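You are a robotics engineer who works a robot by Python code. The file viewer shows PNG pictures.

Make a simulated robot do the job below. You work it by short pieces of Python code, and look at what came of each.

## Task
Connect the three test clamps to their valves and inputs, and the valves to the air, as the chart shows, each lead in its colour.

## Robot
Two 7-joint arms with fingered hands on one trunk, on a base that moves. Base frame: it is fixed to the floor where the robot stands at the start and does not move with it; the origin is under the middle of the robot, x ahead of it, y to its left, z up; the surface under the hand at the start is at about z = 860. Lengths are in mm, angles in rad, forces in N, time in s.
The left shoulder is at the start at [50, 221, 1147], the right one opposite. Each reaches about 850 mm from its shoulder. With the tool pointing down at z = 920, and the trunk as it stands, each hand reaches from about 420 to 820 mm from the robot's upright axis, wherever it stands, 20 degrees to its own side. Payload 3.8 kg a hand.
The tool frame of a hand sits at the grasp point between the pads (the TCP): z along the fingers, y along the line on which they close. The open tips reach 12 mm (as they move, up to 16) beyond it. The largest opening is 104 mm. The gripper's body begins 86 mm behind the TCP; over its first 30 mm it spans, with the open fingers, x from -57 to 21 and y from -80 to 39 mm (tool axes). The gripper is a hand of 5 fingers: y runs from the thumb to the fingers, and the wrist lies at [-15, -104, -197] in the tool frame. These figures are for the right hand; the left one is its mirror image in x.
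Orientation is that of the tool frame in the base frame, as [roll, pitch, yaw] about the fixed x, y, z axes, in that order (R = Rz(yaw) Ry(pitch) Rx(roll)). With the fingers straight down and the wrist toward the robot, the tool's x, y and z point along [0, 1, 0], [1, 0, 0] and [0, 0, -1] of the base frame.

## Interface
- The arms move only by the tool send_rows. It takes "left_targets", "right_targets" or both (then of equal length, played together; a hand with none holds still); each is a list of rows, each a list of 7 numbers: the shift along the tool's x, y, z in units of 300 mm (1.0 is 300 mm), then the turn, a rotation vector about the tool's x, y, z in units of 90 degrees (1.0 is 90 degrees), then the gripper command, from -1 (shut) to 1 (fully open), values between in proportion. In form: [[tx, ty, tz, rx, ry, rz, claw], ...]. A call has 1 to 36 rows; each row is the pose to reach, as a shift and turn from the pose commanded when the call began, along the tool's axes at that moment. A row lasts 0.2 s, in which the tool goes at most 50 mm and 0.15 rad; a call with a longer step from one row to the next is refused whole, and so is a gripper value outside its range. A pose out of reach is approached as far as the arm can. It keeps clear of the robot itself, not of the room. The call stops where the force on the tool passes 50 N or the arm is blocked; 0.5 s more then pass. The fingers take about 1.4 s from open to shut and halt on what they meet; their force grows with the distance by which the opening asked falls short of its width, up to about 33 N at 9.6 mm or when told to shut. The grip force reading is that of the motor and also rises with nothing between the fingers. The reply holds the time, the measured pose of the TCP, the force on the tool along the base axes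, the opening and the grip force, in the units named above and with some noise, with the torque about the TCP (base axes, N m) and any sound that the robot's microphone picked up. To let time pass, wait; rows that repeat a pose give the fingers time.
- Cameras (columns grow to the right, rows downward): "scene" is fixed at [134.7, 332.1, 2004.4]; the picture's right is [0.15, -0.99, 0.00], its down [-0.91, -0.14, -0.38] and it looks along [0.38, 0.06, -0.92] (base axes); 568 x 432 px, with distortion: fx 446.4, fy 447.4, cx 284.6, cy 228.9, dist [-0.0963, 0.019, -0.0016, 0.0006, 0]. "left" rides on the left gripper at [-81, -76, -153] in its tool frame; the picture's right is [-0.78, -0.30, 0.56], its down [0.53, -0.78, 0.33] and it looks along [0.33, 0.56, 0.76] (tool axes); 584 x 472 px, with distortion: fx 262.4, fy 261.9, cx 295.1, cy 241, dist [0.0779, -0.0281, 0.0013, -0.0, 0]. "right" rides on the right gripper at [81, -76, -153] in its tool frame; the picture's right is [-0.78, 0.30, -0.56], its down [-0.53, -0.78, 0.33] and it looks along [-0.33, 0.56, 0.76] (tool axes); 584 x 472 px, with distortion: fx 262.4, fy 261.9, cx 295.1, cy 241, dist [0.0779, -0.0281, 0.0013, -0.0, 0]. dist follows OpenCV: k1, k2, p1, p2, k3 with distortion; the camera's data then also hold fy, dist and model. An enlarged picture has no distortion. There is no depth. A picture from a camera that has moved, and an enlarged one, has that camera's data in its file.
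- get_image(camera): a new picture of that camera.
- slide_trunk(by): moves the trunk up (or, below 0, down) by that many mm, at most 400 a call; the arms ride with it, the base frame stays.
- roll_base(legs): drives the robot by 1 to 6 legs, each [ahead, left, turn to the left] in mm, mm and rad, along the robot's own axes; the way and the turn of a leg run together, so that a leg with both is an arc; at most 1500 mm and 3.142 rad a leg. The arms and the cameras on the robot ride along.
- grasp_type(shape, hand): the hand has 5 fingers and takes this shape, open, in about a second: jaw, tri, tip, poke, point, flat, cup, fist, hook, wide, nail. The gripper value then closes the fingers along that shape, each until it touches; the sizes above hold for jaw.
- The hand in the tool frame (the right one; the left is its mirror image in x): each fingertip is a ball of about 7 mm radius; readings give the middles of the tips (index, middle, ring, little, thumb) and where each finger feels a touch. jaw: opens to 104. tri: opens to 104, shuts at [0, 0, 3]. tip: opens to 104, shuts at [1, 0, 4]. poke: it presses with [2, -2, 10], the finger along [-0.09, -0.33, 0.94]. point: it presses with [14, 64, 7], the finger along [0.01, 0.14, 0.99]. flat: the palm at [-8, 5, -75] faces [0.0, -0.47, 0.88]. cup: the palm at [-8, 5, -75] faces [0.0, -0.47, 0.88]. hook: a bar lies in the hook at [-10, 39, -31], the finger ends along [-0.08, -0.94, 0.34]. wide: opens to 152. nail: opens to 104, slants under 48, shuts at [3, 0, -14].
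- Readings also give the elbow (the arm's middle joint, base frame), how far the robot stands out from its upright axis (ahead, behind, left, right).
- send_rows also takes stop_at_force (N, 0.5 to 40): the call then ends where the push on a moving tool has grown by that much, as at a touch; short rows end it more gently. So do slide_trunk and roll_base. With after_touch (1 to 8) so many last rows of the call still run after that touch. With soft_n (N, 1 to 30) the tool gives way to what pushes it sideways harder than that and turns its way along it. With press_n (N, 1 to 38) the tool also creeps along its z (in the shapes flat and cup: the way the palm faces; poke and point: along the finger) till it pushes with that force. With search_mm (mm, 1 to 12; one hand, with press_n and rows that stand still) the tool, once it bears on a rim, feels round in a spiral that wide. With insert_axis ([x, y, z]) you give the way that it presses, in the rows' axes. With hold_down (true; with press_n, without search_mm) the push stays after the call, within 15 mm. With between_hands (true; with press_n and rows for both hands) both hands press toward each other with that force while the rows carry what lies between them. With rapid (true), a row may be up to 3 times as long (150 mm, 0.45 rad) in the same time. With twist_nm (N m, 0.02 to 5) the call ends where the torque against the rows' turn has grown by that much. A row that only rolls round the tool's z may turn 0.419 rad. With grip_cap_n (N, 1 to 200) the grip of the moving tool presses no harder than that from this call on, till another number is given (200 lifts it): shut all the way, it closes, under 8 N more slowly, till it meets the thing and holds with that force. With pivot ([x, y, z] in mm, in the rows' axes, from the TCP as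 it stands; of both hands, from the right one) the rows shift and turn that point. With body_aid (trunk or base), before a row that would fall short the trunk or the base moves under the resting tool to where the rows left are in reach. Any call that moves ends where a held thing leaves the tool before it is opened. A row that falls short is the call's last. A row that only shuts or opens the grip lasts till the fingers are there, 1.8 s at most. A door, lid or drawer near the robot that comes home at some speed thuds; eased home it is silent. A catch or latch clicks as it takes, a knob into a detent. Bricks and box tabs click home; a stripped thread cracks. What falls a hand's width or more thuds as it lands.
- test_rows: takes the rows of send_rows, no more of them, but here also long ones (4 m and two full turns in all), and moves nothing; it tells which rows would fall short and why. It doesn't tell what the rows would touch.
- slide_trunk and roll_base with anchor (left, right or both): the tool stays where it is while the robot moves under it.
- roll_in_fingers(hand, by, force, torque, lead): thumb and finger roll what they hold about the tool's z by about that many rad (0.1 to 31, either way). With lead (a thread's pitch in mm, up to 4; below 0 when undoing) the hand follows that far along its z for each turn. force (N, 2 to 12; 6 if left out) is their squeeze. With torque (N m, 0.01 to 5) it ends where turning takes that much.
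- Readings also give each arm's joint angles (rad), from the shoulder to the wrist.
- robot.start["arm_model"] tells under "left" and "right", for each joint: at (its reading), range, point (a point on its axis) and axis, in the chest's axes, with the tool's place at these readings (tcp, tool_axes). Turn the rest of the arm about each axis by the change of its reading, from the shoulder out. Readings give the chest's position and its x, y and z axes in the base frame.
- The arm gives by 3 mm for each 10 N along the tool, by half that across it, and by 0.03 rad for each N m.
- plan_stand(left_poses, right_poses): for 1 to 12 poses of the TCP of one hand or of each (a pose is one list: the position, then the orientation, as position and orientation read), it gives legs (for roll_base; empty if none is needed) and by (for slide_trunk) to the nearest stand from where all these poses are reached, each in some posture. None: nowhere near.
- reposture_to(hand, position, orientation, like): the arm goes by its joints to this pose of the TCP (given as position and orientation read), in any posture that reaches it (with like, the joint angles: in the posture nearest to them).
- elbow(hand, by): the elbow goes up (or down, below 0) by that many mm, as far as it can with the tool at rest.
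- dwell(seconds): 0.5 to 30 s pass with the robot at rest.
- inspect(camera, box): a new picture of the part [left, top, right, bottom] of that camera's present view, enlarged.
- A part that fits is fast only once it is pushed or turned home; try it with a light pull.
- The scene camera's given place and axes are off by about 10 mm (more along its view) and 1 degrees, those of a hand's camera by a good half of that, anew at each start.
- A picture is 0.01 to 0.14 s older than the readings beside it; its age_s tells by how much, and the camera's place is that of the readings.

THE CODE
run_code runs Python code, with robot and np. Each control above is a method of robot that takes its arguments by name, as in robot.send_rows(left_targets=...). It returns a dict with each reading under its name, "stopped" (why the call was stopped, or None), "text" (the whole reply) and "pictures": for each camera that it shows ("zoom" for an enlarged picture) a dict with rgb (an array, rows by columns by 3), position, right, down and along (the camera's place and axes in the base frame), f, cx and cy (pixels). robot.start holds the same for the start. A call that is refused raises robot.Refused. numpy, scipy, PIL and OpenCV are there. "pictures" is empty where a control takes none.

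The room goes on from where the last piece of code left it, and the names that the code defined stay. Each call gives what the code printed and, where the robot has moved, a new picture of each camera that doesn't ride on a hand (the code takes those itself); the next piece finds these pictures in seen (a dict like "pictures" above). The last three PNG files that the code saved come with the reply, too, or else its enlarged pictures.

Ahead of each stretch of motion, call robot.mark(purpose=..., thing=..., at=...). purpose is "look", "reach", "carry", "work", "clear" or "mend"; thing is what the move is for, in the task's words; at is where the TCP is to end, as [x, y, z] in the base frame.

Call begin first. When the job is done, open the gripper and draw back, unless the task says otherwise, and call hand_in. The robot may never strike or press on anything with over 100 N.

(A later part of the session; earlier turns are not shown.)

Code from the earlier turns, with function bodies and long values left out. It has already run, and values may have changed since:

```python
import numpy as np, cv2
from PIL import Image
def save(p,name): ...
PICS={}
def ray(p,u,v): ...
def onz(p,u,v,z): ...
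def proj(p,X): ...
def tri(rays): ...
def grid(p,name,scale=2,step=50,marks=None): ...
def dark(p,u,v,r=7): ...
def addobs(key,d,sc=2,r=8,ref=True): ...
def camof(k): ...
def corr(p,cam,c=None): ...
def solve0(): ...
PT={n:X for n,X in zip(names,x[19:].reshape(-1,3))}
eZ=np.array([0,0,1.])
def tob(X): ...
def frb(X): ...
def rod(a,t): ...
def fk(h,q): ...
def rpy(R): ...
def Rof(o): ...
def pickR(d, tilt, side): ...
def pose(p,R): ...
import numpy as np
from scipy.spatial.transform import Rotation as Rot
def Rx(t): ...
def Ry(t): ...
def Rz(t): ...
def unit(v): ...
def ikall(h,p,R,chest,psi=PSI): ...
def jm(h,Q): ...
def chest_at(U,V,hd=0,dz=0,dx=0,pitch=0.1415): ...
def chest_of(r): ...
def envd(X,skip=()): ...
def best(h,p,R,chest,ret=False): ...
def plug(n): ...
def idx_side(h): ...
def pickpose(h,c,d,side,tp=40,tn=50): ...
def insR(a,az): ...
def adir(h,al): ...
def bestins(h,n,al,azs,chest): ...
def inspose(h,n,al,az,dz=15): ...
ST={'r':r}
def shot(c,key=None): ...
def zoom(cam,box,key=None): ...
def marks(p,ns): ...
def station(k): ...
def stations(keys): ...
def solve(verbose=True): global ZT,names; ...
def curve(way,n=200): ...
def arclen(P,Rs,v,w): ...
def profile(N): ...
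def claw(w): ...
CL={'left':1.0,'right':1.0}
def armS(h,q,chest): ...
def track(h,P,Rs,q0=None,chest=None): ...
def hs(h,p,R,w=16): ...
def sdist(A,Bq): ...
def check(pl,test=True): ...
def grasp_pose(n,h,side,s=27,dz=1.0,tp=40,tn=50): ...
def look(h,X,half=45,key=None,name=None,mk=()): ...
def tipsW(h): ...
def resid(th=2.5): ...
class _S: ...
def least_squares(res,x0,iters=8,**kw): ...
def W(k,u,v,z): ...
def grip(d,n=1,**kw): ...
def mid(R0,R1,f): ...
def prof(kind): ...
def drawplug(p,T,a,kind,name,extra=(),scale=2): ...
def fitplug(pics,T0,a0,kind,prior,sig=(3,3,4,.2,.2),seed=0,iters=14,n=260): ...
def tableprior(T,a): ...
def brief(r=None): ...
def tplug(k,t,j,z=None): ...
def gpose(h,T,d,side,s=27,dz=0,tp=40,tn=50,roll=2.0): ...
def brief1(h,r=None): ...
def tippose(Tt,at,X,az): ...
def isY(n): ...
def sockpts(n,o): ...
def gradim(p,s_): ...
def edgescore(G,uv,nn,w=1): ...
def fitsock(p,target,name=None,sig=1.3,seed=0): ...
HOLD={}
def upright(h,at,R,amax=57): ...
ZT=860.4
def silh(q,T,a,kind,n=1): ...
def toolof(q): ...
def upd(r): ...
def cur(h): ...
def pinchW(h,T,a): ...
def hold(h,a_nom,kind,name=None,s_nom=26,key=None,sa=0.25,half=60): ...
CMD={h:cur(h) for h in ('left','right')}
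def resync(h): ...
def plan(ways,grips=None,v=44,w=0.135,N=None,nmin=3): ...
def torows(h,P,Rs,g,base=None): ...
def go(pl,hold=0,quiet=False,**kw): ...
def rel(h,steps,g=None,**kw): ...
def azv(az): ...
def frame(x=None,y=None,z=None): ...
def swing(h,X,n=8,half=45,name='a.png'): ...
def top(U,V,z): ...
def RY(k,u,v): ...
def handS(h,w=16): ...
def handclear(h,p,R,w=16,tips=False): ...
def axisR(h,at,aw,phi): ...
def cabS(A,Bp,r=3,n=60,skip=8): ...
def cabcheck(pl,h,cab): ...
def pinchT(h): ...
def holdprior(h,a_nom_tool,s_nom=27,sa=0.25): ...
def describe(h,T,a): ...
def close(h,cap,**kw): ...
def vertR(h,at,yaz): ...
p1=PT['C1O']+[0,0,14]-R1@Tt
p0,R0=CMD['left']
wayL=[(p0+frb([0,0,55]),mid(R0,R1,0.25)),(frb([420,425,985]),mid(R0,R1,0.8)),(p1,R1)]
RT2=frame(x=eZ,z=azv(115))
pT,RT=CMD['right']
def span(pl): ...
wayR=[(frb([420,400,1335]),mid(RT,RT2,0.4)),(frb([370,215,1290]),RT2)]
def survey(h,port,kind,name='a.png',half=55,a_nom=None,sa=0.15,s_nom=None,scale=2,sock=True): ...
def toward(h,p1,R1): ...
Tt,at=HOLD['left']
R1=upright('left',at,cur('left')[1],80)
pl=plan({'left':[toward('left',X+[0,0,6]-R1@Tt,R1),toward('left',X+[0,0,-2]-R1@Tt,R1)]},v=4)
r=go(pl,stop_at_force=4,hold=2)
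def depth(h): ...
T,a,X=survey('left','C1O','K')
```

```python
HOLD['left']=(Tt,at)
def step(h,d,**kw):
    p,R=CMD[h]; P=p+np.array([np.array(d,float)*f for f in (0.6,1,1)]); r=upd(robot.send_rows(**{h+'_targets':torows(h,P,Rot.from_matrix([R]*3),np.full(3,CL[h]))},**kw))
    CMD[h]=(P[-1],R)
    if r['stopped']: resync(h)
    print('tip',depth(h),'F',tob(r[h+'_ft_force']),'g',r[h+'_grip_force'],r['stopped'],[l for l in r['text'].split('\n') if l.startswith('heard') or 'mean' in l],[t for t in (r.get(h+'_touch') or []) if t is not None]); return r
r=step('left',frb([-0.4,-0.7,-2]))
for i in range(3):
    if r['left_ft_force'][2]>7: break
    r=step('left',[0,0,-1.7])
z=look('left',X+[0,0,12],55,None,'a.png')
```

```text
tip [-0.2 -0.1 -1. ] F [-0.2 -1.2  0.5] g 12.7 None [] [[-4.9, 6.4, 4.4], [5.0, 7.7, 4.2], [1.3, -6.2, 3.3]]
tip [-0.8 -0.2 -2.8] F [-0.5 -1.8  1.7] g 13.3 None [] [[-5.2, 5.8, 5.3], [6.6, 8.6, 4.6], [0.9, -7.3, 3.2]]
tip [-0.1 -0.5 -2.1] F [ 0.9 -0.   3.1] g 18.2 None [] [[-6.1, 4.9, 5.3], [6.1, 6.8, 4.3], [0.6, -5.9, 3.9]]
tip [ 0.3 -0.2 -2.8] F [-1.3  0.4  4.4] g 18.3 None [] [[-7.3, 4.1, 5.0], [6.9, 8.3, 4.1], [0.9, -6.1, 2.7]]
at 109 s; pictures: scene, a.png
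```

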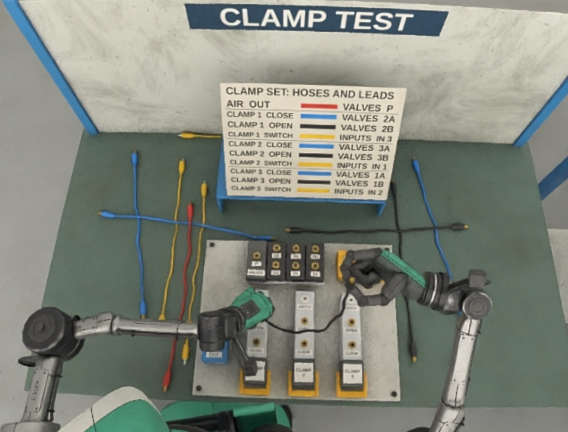

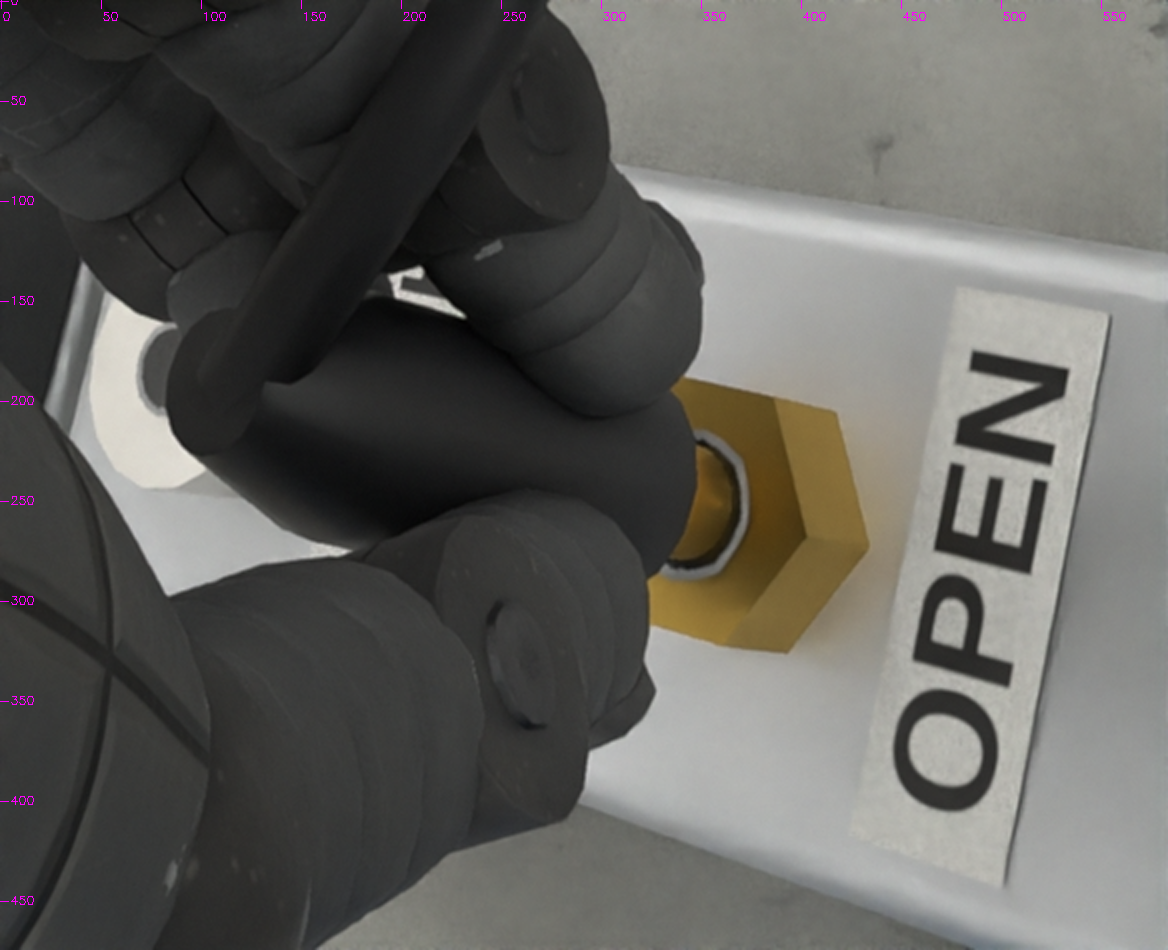

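```python
for i in range(4):
    r=step('left',[0,0,-1.7])
    if r['left_ft_force'][2]>11: break
print(r['left_fingertips'])
z=look('left',X+[0,0,12],55,None,'a.png')
```

```text
tip [-0.4 -1.4 -5.3] F [-0.7  1.   6. ] g 18.1 None [] [[-6.8, 4.5, 4.6], [7.0, 8.0, 4.4], [0.5, -6.3, 3.3]]
tip [-0.5 -1.5 -5.7] F [-0.6  1.   7.5] g 18.1 None [] [[-6.5, 3.4, 4.5], [6.8, 8.0, 4.4], [0.4, -6.1, 2.2]]
tip [-0.2 -0.5 -6.8] F [-1.2  1.7 10. ] g 18.1 None [] [[-6.5, 3.6, 4.4], [6.9, 8.1, 4.0], [1.0, -6.1, 2.8]]
tip [-0.1  0.5 -8.1] F [-2.1  1.8 12.8] g 17.8 None [] [[-5.9, 3.8, 3.8], [6.6, 6.9, 4.0], [0.9, -5.6, 3.2]]
[[-10.1, 4.9, 3.9], [10.0, 10.1, 4.8], [25.5, -4.1, -66.0], [36.2, -5.1, -70.0], [1.7, -11.3, 2.9]]
at 111 s; pictures: scene, a.png
```

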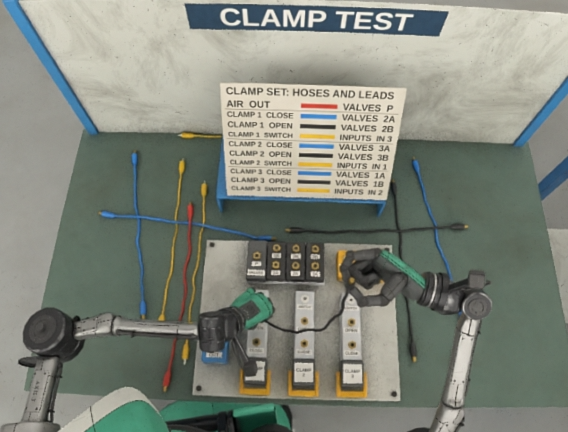

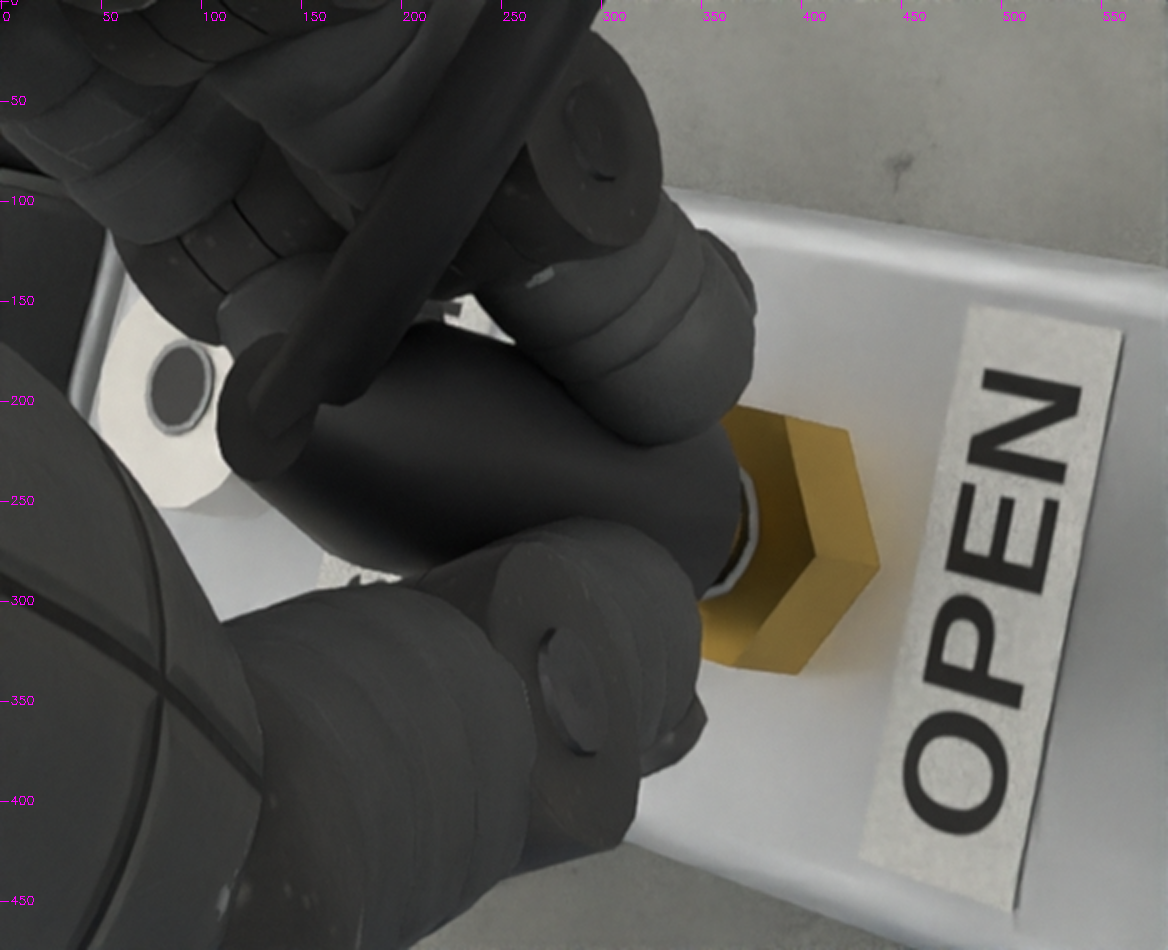

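```python
for i in range(5):
    r=step('left',[0,0,-1.7])
    if r['left_ft_force'][2]>21 or 'heard' in r['text']: break
print(r['left_fingertips'])
z=look('left',X+[0,0,12],55,None,'a.png')
```

```text
tip [-0.5 -0.8 -7.8] F [-2.3  2.  14.1] g 17.1 None [] [[-6.7, 2.9, 4.1], [7.0, 6.5, 4.0], [1.6, -7.0, 2.7]]
tip [ -0.2  -0.3 -11.3] F [-2.3  2.7 11.4] g 17.9 None [] [[-6.5, 3.1, 4.2], [7.7, 7.1, 5.0], [0.6, -7.2, 3.0]]
tip [ -0.5   0.2 -13. ] F [-1.4  1.4 11. ] g 18.3 None ['heard: snap'] [[-6.0, 3.1, 4.1], [6.9, 6.7, 4.3], [1.2, -6.8, 3.2]]
[[-10.1, 4.9, 3.9], [10.0, 10.1, 4.8], [25.5, -4.1, -66.0], [36.2, -5.1, -70.0], [1.7, -11.3, 2.9]]
at 114 s; pictures: scene, a.png
```

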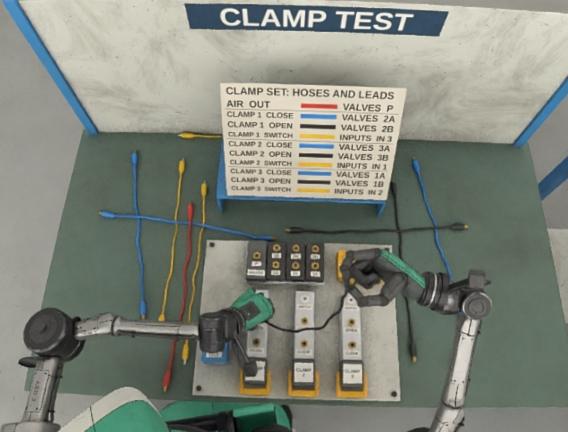

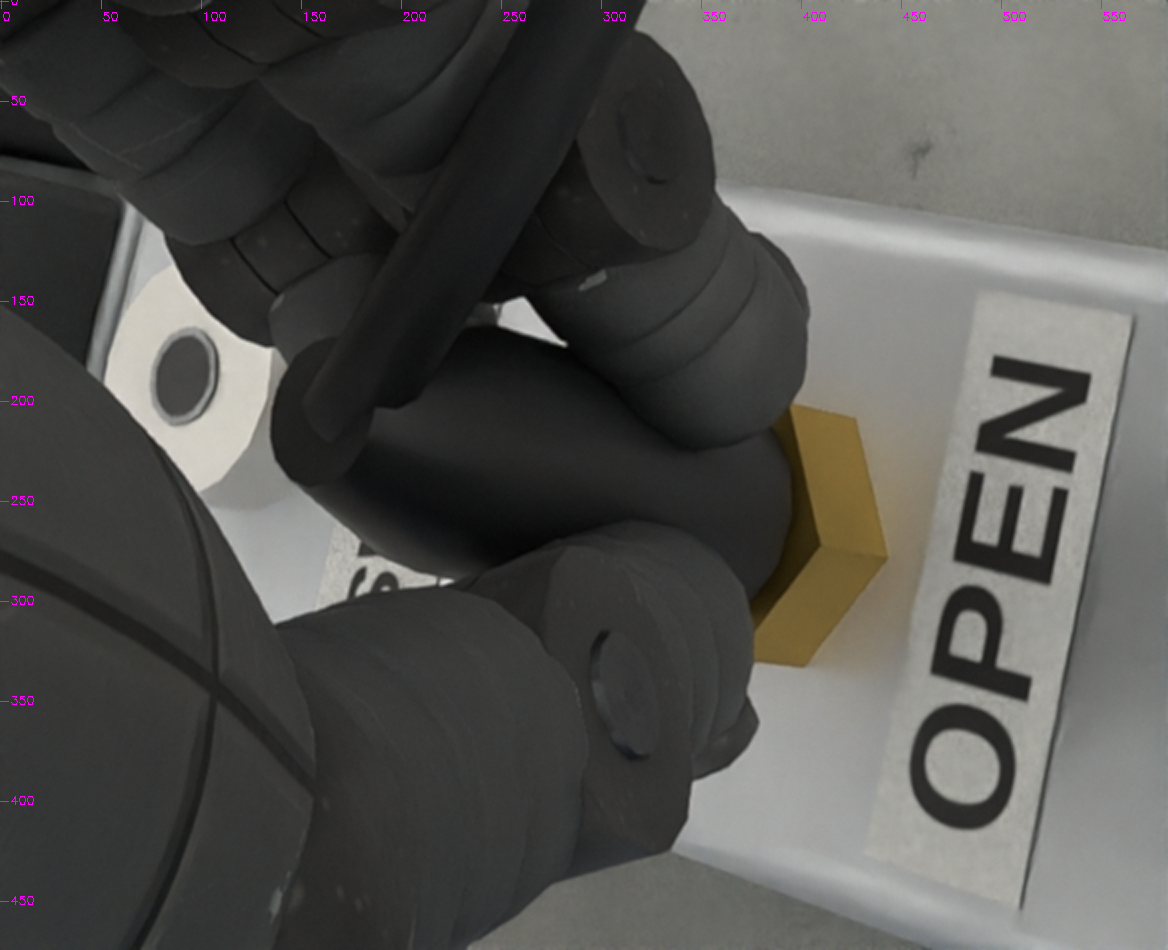

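```python
def hoR(aw,ref,al,phi,h):
    at=adir(h,al); u=np.array([0,1.,0]); Ft=np.stack([at,u,np.cross(at,u)],1)
    v=Rot.from_rotvec(aw*np.radians(phi)).apply(unit(ref-aw*(ref@aw))); return np.stack([aw,v,np.cross(aw,v)],1)@Ft.T
SA=hs('right',np.zeros(3),np.eye(3),11)
for sg,nm in ((1,'tip to index side'),(-1,'tip to little side')):
    aw=np.array([sg,0,0.]); T=np.array([2.5,0,-14.5])+aw*19
    for al in (0,10,20):
        out=[]
        for phi in range(0,360,30):
            R=hoR(aw,np.array([0,1.,0]),al,phi,'left'); p=T-aw*33-R@[0,0,3]
            out.append((round(sdist(SA,hs('left',p,R,9))),round(sdist(SA,hs('left',p,R,28)))))
        print(nm,al,out)
```

```text
tip to index side 0 [(-4, -1), (-1, -1), (0, -4), (-12, -12), (-8, -13), (-3, -4), (-1, -2), (-1, -2), (-5, -8), (-9, -13), (-11, -12), (-7, -12)]
tip to index side 10 [(-3, -1), (0, -1), (1, -2), (-7, -10), (-10, -13), (-6, -8), (-1, -3), (0, -1), (-9, -9), (-10, -12), (-9, -14), (-6, -11)]
tip to index side 20 [(-3, -1), (0, -1), (3, -2), (-6, -12), (-13, -13), (-9, -11), (-2, -5), (-4, -3), (-9, -9), (-10, -13), (-8, -14), (-5, -10)]
tip to little side 0 [(0, 0), (0, 0), (1, 3), (4, 10), (0, 2), (0, -1), (0, -1), (0, 1), (1, 6), (4, 11), (1, 6), (0, 0)]
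tip to little side 10 [(0, -1), (1, 1), (3, 4), (3, 9), (-1, 0), (-2, -2), (0, 0), (1, 1), (2, 7), (3, 10), (0, 5), (-1, 0)]
tip to little side 20 [(0, -3), (1, 3), (4, 5), (2, 9), (-2, 0), (-3, -4), (-1, 1), (1, 1), (4, 8), (2, 9), (-2, 4), (-3, 0)]
at 114 s; pictures: none, as the robot has not moved
```

```python
robot.mark(purpose='work',thing='black lead in CLAMP 1 OPEN, light pull',at=(cur('left')[0]+[0,0,2]).round().tolist())
r=step('left',[0,0,6.0])
if r['left_ft_force'][2]>-2.5: r=step('left',[0,0,1.5])
z=look('left',X+[0,0,12],55,None,'a.png')
SA=hs('right',np.zeros(3),np.eye(3),11)
for aA in (105,115,125):
  aw=adir('right',aA); T=np.array([2.5,0,-14.5])+aw*19
  for al in (8,):
    out=[]
    for phi in range(0,360,30):
        R=hoR(aw,np.array([0,1.,0]),al,phi,'left'); p=T-aw*33-R@[0,0,3]
        out.append((round(sdist(SA,hs('left',p,R,9))),round(sdist(SA,hs('left',p,R,26)))))
    print(aA,al,out)
```

```text
tip [  0.1  -0.7 -11.3] F [-1.6  2.4  4.4] g 18.2 None [] [[-5.5, 2.9, 4.7], [6.6, 6.7, 3.6], [1.0, -7.4, 2.4]]
tip [  0.3  -0.6 -12.9] F [-0.8  1.9 -1.8] g 15.9 None [] [[-5.1, 3.7, 4.0], [5.8, 7.1, 4.2], [1.8, -7.3, 3.0]]
105 8 [(-1, 1), (0, 1), (1, 3), (-1, -5), (-2, -7), (-2, 0), (-1, -1), (0, 1), (-2, -3), (-2, -9), (-1, -8), (-2, -5)]
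115 8 [(-1, 1), (0, 2), (1, 5), (3, 0), (-1, -3), (-2, 1), (-1, 0), (0, 2), (1, 1), (0, -4), (-1, -1), (-2, -2)]
125 8 [(-1, 1), (0, 2), (1, 6), (3, 4), (-1, 1), (-2, 1), (-1, 1), (0, 3), (1, 5), (3, 0), (-1, 3), (-2, 1)]
at 116 s; pictures: scene, a.png
```

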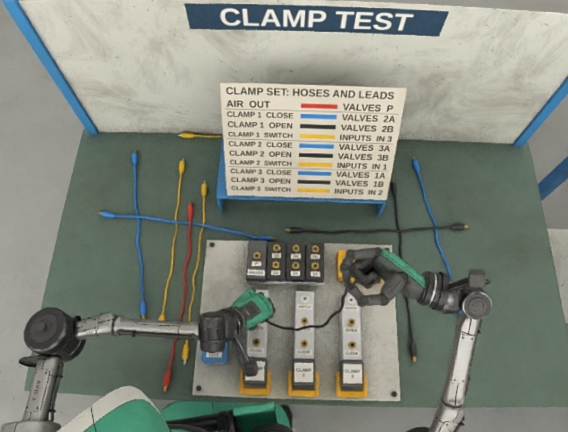

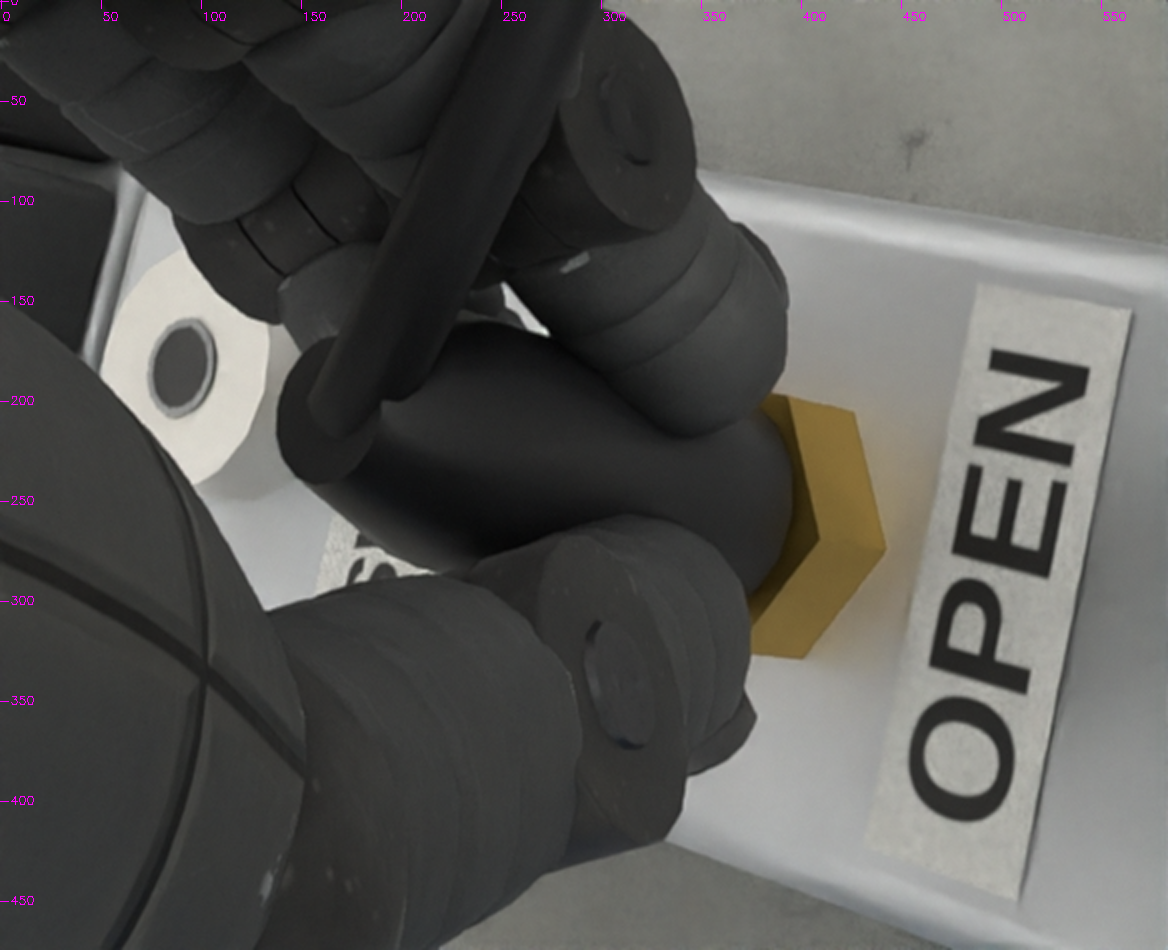

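```python
def nailpose(h,T,d,s=19,tilt=0,little=True):
    side=(1 if h=='right' else -1)*(1 if little else -1)
    R=pickR(d,np.radians(tilt),side); c=T-d*s; c[2]=ZT+8
    return c-R@[2.2*idx_side(h),0,-14.8],R
SHAPE={'left':'nail','right':'nail'}
stands=[(0,525,0.2),(0,525,-0.2),(0,400,0),(0,250,0),(0,100,0),(0,0,-0.2),(0,100,0.3)]
print(stands)
for n in ['Rn','Rf','BVn','BVf','Y1n','Y1f','Y2n','Y2f','BHl','BHr','KHl','KHr','KVn','KVf','BRn','BRf']:
    c,d=plug(n)
    for h in ('left','right'):
        for tilt in (0,25,45):
            p,R=nailpose(h,PT[n+'_t'],d,19,tilt)
            sc=[best(h,p,R,chest_at(*s_)) for s_ in stands]; hc=handclear(h,p,R,26)
            if max(sc)>0.2 and hc[0]>-3: print(n,h,tilt,' '.join('%4.2f'%x if x>0 else '  . ' for x in sc),hc[:2])
SHAPE={'left':'tri','right':'nail'}
```

```text
[(0, 525, 0.2), (0, 525, -0.2), (0, 400, 0), (0, 250, 0), (0, 100, 0), (0, 0, -0.2), (0, 100, 0.3)]
Rn left 0 0.11 0.11   .    .    .  0.26 0.16 (13.1, 'table')
Rn left 25 0.35 0.27 0.13 0.02 0.21 0.40 0.38 (2.0, 'knob')
Rn right 0 0.28   .    .    .    .    .    .  (13.1, 'table')
Rn right 25 0.35 0.02   .    .    .    .    .  (11.8, 'table')
Rn right 45 0.33   .    .    .    .    .    .  (8.8, 'table')
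Rf left 25   .  0.72 0.27   .    .    .    .  (11.8, 'table')
Rf left 45 0.34 0.94 0.73 0.37   .    .    .  (8.8, 'table')
Rf right 25 0.49   .    .    .    .    .    .  (11.8, 'table')
Rf right 45 0.64 0.14   .    .    .    .    .  (8.8, 'table')
BVn left 0 0.36 0.27 0.28 0.47 0.64 0.70 0.48 (13.1, 'table')
BVn left 25 0.26 0.25 0.21 0.28 0.35 0.68 0.34 (11.8, 'table')
BVn left 45 0.07 0.14 0.12 0.12 0.43 0.38   .  (8.8, 'table')
Y1n left 0 0.41 0.33 0.27 0.25 0.46 0.49 0.47 (13.1, 'table')
Y1n left 25 0.30 0.28 0.22 0.30 0.48 0.48 0.30 (11.8, 'table')
Y1n left 45 0.12 0.19 0.16 0.14 0.26 0.52 0.17 (8.8, 'table')
Y1n right 0 0.28   .    .    .    .    .    .  (13.1, 'table')
Y1n right 25 0.22   .    .    .    .    .    .  (11.8, 'table')
Y2f left 45   .  0.57 0.05   .    .    .    .  (-0.2, 'riser')
BHl left 0 0.60 1.04 0.60   .    .    .    .  (13.1, 'table')
BHl left 25 0.77 0.90 0.89 0.33   .    .    .  (11.8, 'table')
BHl left 45 0.79 0.77 0.94 0.63   .    .    .  (8.8, 'table')
KHr right 0   .    .    .  0.68 0.97 0.71 0.89 (13.1, 'table')
KHr right 25   .    .  0.38 0.88 0.87 0.55 0.83 (11.8, 'table')
KHr right 45 0.09   .  0.60 0.91 0.71 0.39 0.63 (8.8, 'table')
KVn left 0   .    .    .    .  0.06 0.41   .  (-0.1, 'plate')
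KVn left 25   .    .    .    .  0.03 0.35   .  (-0.5, 'plate')
KVn left 45   .    .    .    .    .  0.26   .  (-1.2, 'plate')
KVn right 0 0.25 0.44 0.09 0.06 0.30 0.24 0.08 (-1.0, 'plate')
KVn right 25 0.46 0.39 0.36 0.18 0.32 0.18 0.27 (-1.5, 'plate')
KVn right 45 0.41 0.16 0.27 0.15 0.22 0.04 0.23 (-2.4, 'plate')
BRn right 0 0.70 0.80 0.58 0.32 0.29 0.40 0.07 (13.1, 'table')
BRn right 25 0.74 0.53 0.49 0.32 0.22 0.28 0.35 (11.8, 'table')
BRn right 45 0.62 0.33 0.26 0.14 0.15 0.13 0.21 (8.8, 'table')
at 116 s; pictures: none, as the robot has not moved
```

```python
SEATED={'C1O':'K'}
def plugS():
    return np.array([np.r_[PT[n]+[0,0,z],r] for n in SEATED for z,r in ((6,8),(16,8),(24,8),(33,6))]).reshape(-1,4)
p0,R0=CMD['left']; RLp=frame(z=-eZ,y=azv(-20))
wayL=[(p0+[0,0,45],R0),(p0+frb([10,60,95]),mid(R0,RLp,0.3)),(frb([470,680,1030]),RLp)]
Tt,at=HOLD['right']; RRp=frame(z=-eZ,y=azv(-20)); c=frb([520,485,868.4+8.5]); pR=c-RRp@(Tt-at*31); print(tob(pR),tob(RRp@at))
pT,RT=CMD['right']
wayR=[(frb([400,230,1270]),mid(RT,RRp,0.15)),(frb([480,380,1100]),mid(RT,RRp,0.7)),(pR+frb([-8,-15,70]),RRp),(pR+[0,0,6],RRp)]
pl=plan({'left':wayL,'right':wayR},{'left':claw(30)},v=36); check(pl)
P,Rs,g=pl['right']; print(np.linalg.norm(P-PT['C1O']-[0,0,37],axis=1).round().tolist())
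print(Rot.from_matrix(RT.T@RRp).magnitude(),handclear('right',pR,RRp,26))
```

```text
[519.  481.9 864.6] [0.4 0.9 0. ]
left N 19 clear 0 (15.7, 'clamp', [-8.5, 15.0, 3.0]) track (0.11, 0.36, 87) [1.73, 0.82, -1.36, 2.03, 1.28, -1.26, 0.71]
right N 19 clear 18 (9.1, 'plate', [2.0, 15.0, -14.0]) track (1.08, 0.05, 114) [2.0, 0.67, -2.12, 2.03, 0.98, -1.37, 2.02]
arm-arm 14 12
every row is in reach
left fingertips at the last pose, as now bent (base frame): [[387.0, 720.0, 1024.0], [396.0, 737.0, 1023.0], [387.0, 757.0, 1094.0], [388.0, 769.0, 1098.0], [373.0, 735.0, 1025.0]]
right fingertips at the last pose, as now bent (base frame): [[467.0, 544.0, 887.0], [452.0, 533.0, 932.0], [446.0, 518.0, 939.0], [442.0, 507.0, 943.0], [442.0, 547.0, 888.0]]
[368.0, 359.0, 345.0, 326.0, 304.0, 279.0, 252.0, 227.0, 203.0, 182.0, 163.0, 149.0, 141.0, 141.0, 147.0, 159.0, 176.0, 188.0, 192.0]
1.7177715174584016 (3.1, 'plate', [2.0, 20.0, -14.0])
at 116 s; pictures: scene
```

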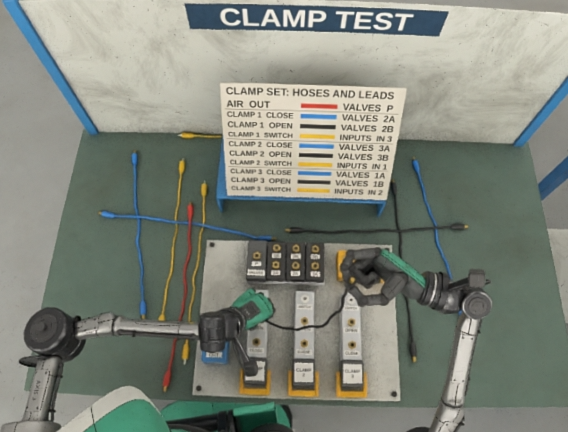

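```python
def release(h,w=27):
    r=upd(robot.send_rows(**{h+'_targets':[[0,0,0,0,0,0,claw(w)]]})); CL[h]=claw(w); brief1(h); return r
robot.mark(purpose='clear',thing='black lead in CLAMP 1 OPEN',at=frb([480,740,1040]).round().tolist())
r=release('left')
wayL=[(p0+[0,0,45],R0),(p0+frb([10,70,100]),mid(R0,RLp,0.3)),(frb([480,740,1040]),RLp)]
wayR=[(frb([440,230,1270]),mid(RT,RRp,0.15)),(frb([540,380,1120]),mid(RT,RRp,0.7)),(pR+frb([0,-15,70]),RRp),(pR+[0,0,5],RRp)]
pl=plan({'left':wayL,'right':wayR},v=34); check(pl)
robot.mark(purpose='mend',thing='black lead',at=pR.round().tolist())
r=go(pl)
z=look('right',c,110,None,'a.png'); zs=look('scene',frb([440,400,900]),70,None,'b.png')
```

```text
t 116.6 None [] left [382.7 373.2 938.3] F [0.1, 1.1, -0.1] w 28.2 g 0.0 tips [-7.6, 20.3, 3.5] [-0.2, -22.9, 2.0] touch []
left N 20 clear 0 (16.1, 'clamp', [-8.5, 20.5, 3.0]) track (0.15, 0.36, 87) [1.8, 0.96, -1.41, 1.98, 1.4, -1.2, 0.53]
right N 20 clear 19 (8.1, 'plate', [2.0, 15.0, -14.0]) track (1.91, 0.01, 93) [1.58, 0.78, -1.68, 2.02, 0.77, -1.6, 1.84]
arm-arm 15 59
every row is in reach
left fingertips at the last pose, as now bent (base frame): [[406.0, 779.0, 1033.0], [410.0, 796.0, 1035.0], [386.0, 818.0, 1093.0], [388.0, 829.0, 1100.0], [366.0, 797.0, 1035.0]]
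right fingertips at the last pose, as now bent (base frame): [[467.0, 544.0, 886.0], [452.0, 533.0, 931.0], [446.0, 518.0, 938.0], [442.0, 507.0, 942.0], [443.0, 548.0, 887.0]]
["left joints allow a turn about the tool's z of: [2.967, -2.967]", "right joints allow a turn about the tool's z of: [1.396, -1.222]"]
err [0.2 0.  0.8] 0.008 t 121.2 None [] left [ 480.7  738.3 1038.7] F [-0.9, 0.1, 0.0] w 29.2 g 0.0 tips [-7.6, 20.3, 3.5] [-0.2, -22.9, 2.0] touch []
err [ 2.1 -3.2 -1. ] 0.006 t 121.2 None [] right [517.1 483.6 871.7] F [0.1, 0.4, -0.6] w 9.5 g 11.1 tips [4.6, 9.6, -13.3] [3.0, -13.3, -15.9] touch [[4.1, 7.8, -14.3], [2.8, -8.7, -15.9]]
at 121 s; pictures: scene, a.png, b.png
```

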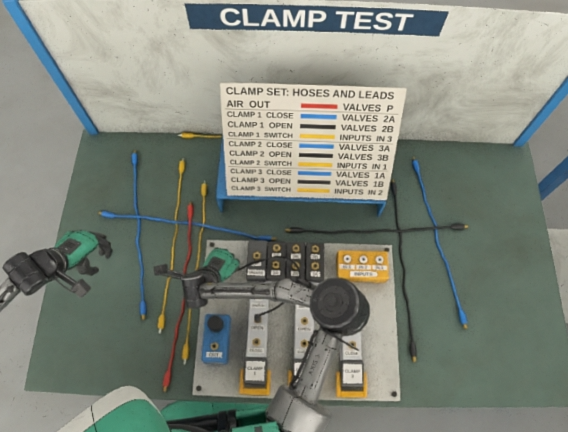

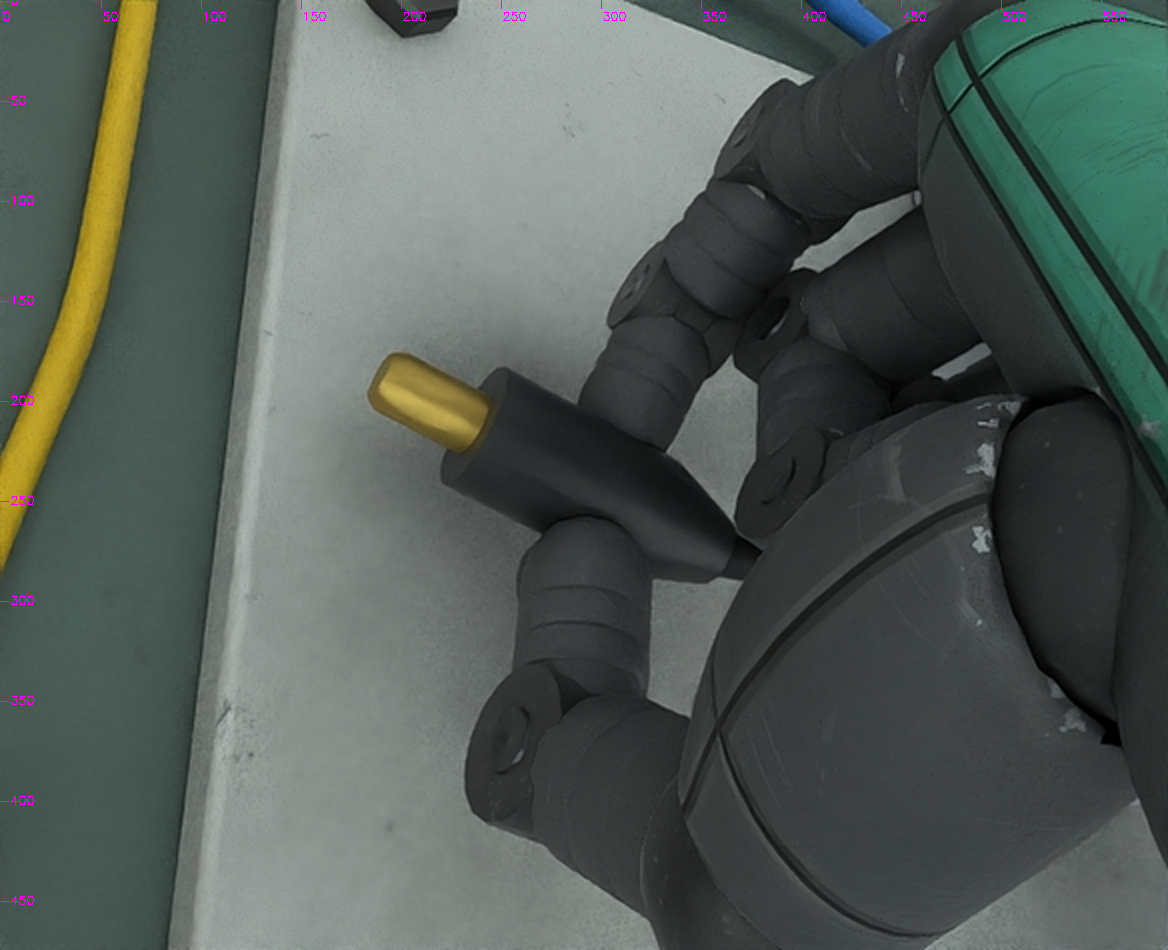

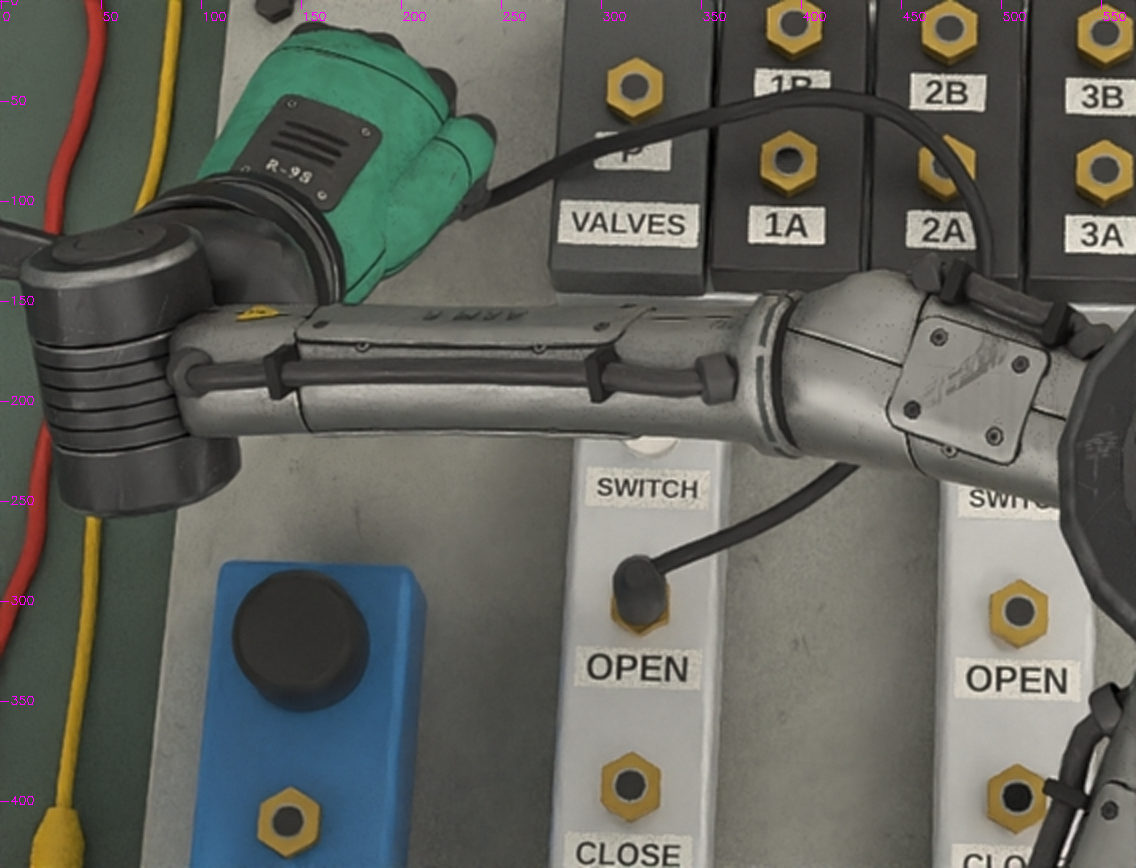

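```python
import time
p=shot('scene'); grid(p,'a.png')
p=shot('right'); grid(p,'b.png')
```

```text
at 121 s; pictures: a.png, b.png
```

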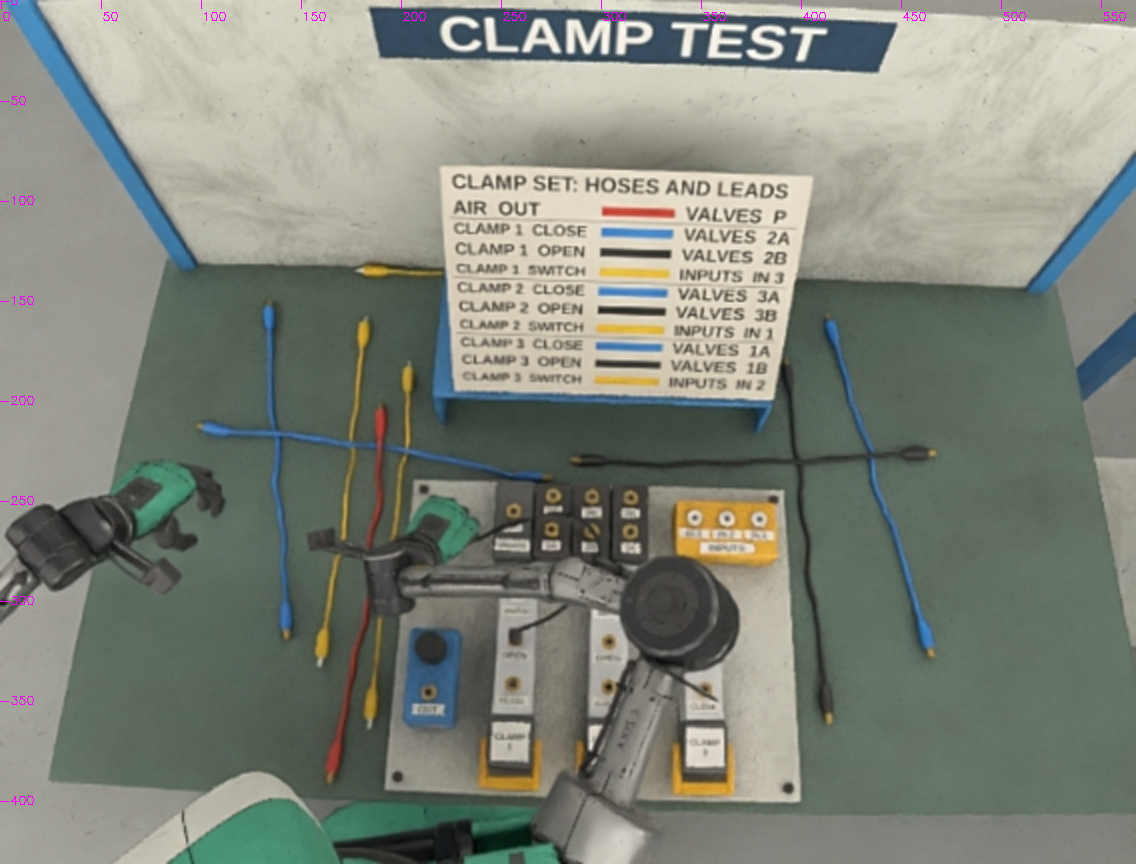

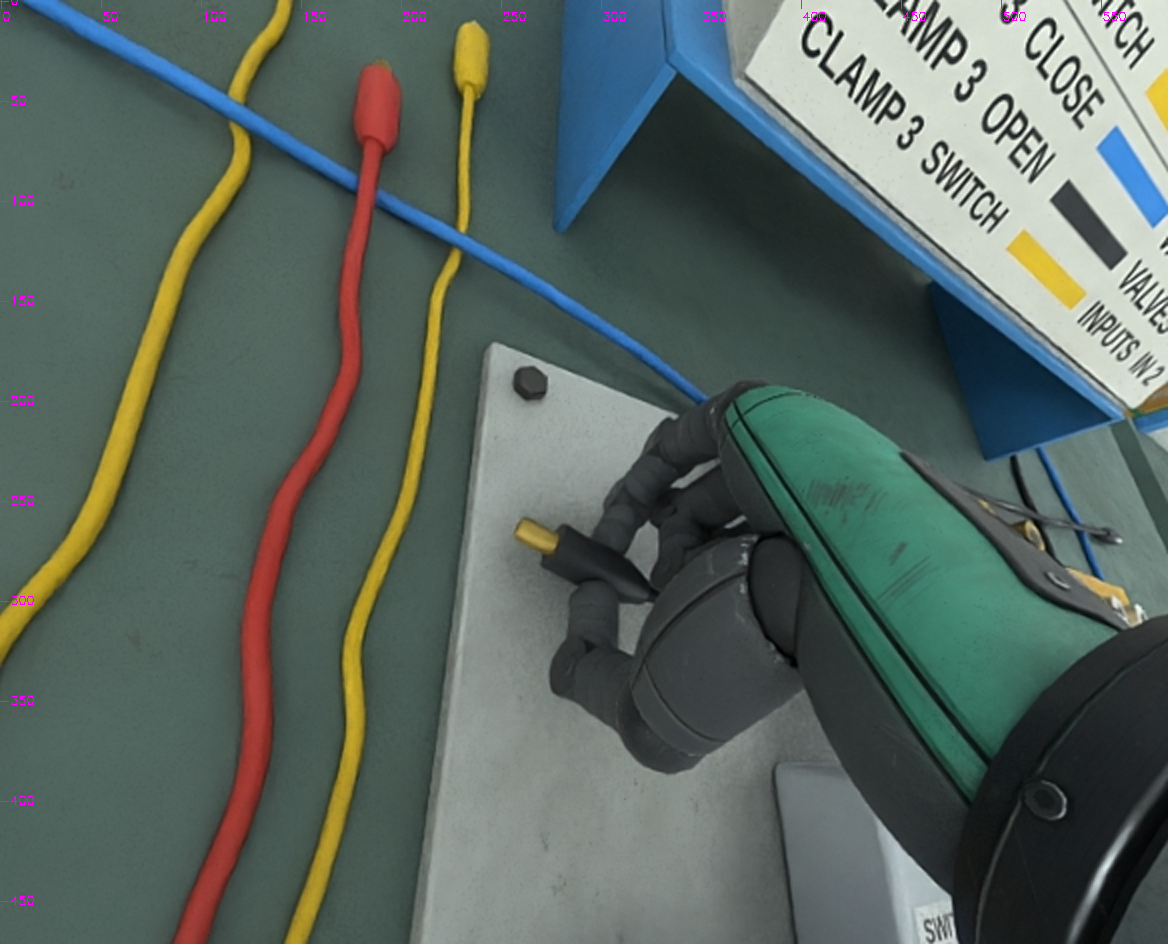

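```python
print(HOLD, {h:tob(CMD[h][0]) for h in CMD}, CL, SHAPE)
```

```text
{'left': (array([-1.9,  1.2, 29. ]), array([-0.1,  0. ,  1. ])), 'right': (array([ 34.3,   0.3, -12.5]), array([ 1.,  0., -0.]))} {'left': array([ 480.,  740., 1040.]), 'right': array([519. , 481.9, 869.6])} {'left': -0.4807692307692307, 'right': -1.0} {'left': 'tri', 'right': 'nail'}
at 121 s; pictures: none, as the robot has not moved
```

```python
np.set_printoptions(precision=1,suppress=True,linewidth=200)
def hopose(A,Bh,c,az,dn,zA,sB=33,al=10,phi=0,sA=19):
    """c: bench place of A's pinch; plug points toward az, dn deg down; zA=+1/-1: A's fingers point to az-90 (left) or az+90 (right)"""
    a=azv(az)*np.cos(np.radians(dn))-eZ*np.sin(np.radians(dn)); z=azv(az+90*zA)
    RA=frame(x=a*(-idx_side(A)),z=z); c=frb(c); pA=c-RA@[2.2*idx_side(A),0,-14.8]
    RB=hoR(a,z,al,phi,Bh); pB=c-a*(sB-sA)-RB@[0,0,3.]
    return (pA,RA),(pB,RB),a
ch=chest_of(ST['r'])
(pA,RA),(pB,RB),a=hopose('left','right',[580,430,1130],50,45,-1)
print(best('left',pA,RA,ch),best('right',pB,RB,ch))
S0=dict(SHAPE); SHAPE.update(left='nail',right='tri')
for w in (16,30,36): print(w,sdist(hs('left',pA,RA,12),hs('right',pB,RB,w)))
SHAPE.update(S0)
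for nm in ['C1O','2B']: print(nm,tob(PT[nm]),np.linalg.norm(PT[nm]+[0,0,37]-(frb([580,430,1130])-a*31)))
def trow(h,p,R,g): return torows(h,p[None],Rot.from_matrix([R]),np.array([g]))[0]
L=[trow('left',CMD['left'][0],CMD['left'][1],-1),trow('left',pA,RA,-1),trow('left',pA,RA,-1)]
Rr=[trow('right',CMD['right'][0]+[0,0,150],CMD['right'][1],-0.4),trow('right',pB-a*100,RB,-0.4),trow('right',pB,RB,-0.4)]
print(robot.test_rows(left_targets=L,right_targets=Rr)['text'])
```

```text
0.3996403402819226 0.4045702444121626
16 5.120622224983212
30 10.654896471571963
36 11.216661158845064
C1O [383.9 375.6 920.1] 269.2883359617263
2B [568.4 285.5 925.9] 228.1232123123047
every row is in reach
left fingertips at the last pose, as now bent (base frame): [[547.0, 496.0, 1148.0], [552.0, 507.0, 1135.0], [499.0, 531.0, 1104.0], [497.0, 540.0, 1096.0], [532.0, 476.0, 1112.0]]
right fingertips at the last pose, as now bent (base frame): [[522.0, 478.0, 1159.0], [491.0, 454.0, 1188.0], [480.0, 441.0, 1185.0], [473.0, 431.0, 1181.0], [501.0, 489.0, 1160.0]]
at 121 s; pictures: scene
```

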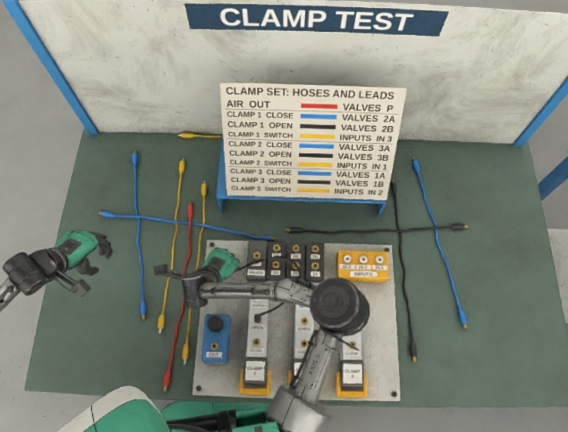

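```python
robot.mark(purpose='mend',thing='black lead, second plug: set on the plate for a new grip',at=(cur('right')[0]+[0,0,-7.5]).tolist())
resync('right'); print(tob(CMD['right'][0]))
r=rel('right',[[0,0,-4],[0,0,-7],[0,0,-7.5]])
release('right',26)
robot.mark(purpose='clear',thing='black lead, second plug',at=(cur('right')[0]+[0,0,60]).tolist())
r=rel('right',[[0,0,8],[0,0,25],[0,0,48],[0,0,60]])
z=look('right',frb([521,495,876]),60,'pl1','a.png')
```

```text
[516.9 485.1 870.6]
["right joints allow a turn about the tool's z of: [1.396, -1.222]"]
err [ 0.   1.4 -2.3] 0.002 t 122.1 None [] right [518.2 482.9 864.8] F [-0.4, 0.3, 1.8] w 9.5 g 12.2 tips [2.6, 10.4, -13.2] [2.3, -12.6, -16.2] touch [[1.9, 8.5, -14.1], [2.6, -7.8, -15.8]]
   moved [-0.  -1.4 -5.2]
t 123.5 None [] right [517.9 483.2 864.3] F [0.0, 1.5, 1.1] w 26.8 g 0.0 tips [2.8, 20.9, -14.2] [2.1, -20.7, -14.7] touch []
["right joints allow a turn about the tool's z of: [1.396, -4.363]"]
err [-1.3  3.3  0.6] 0.001 t 124.7 None [] right [519.3 481.4 923.2] F [0.0, -0.3, 0.1] w 26.6 g 0.1 tips [2.8, 20.9, -14.2] [2.1, -20.7, -14.7] touch []
   moved [ 1.1 -1.1 58.3]
at 125 s; pictures: scene, a.png
```

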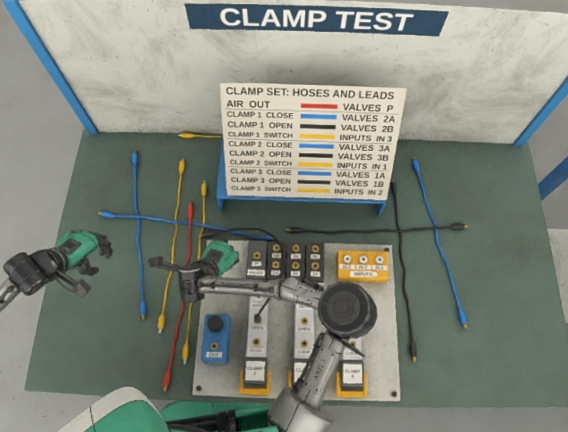

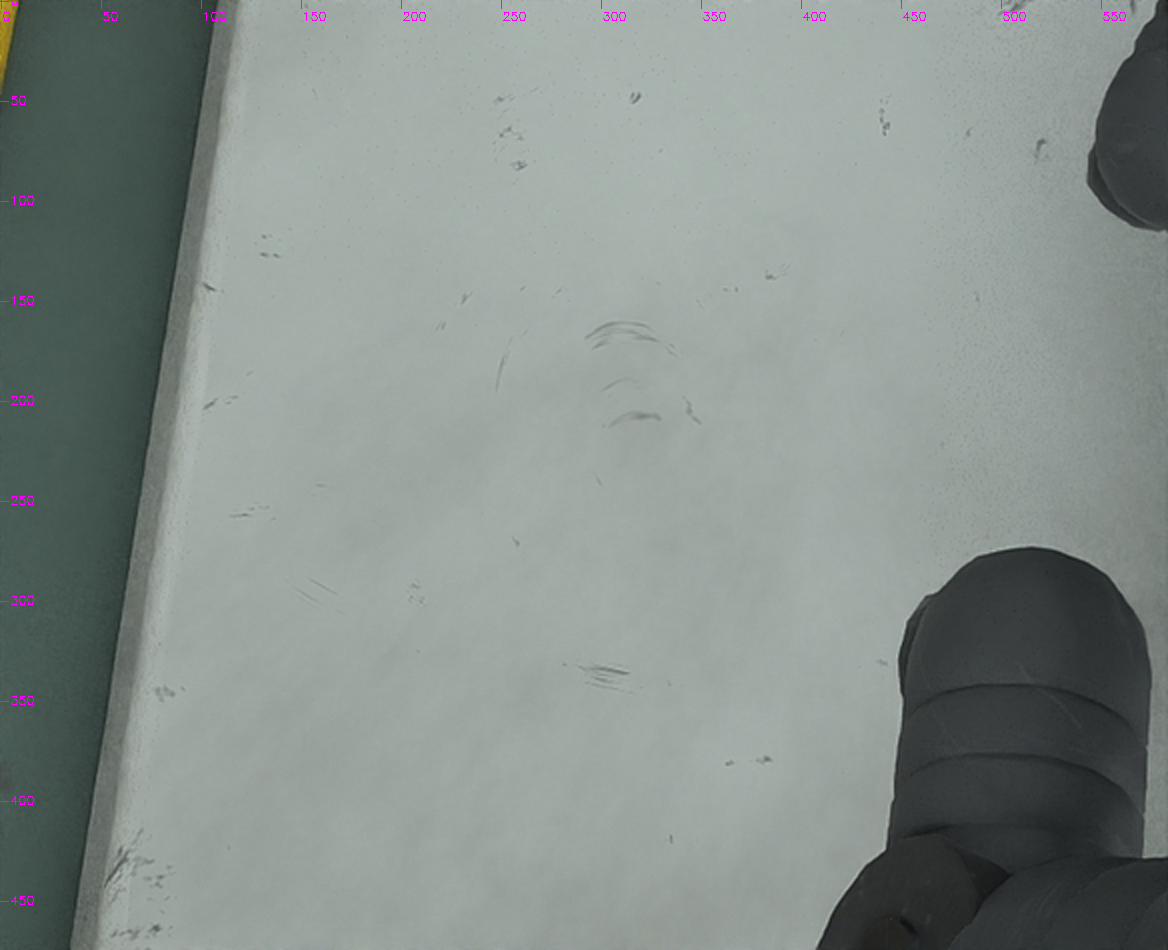

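```python
z=zoom('scene',[190,205,330,311],'s1'); grid(z,'a.png')
p=shot('right','r1'); grid(p,'b.png')
p=shot('left','l1'); grid(p,'c.png')
```

```text
at 125 s; pictures: a.png, b.png, c.png
```

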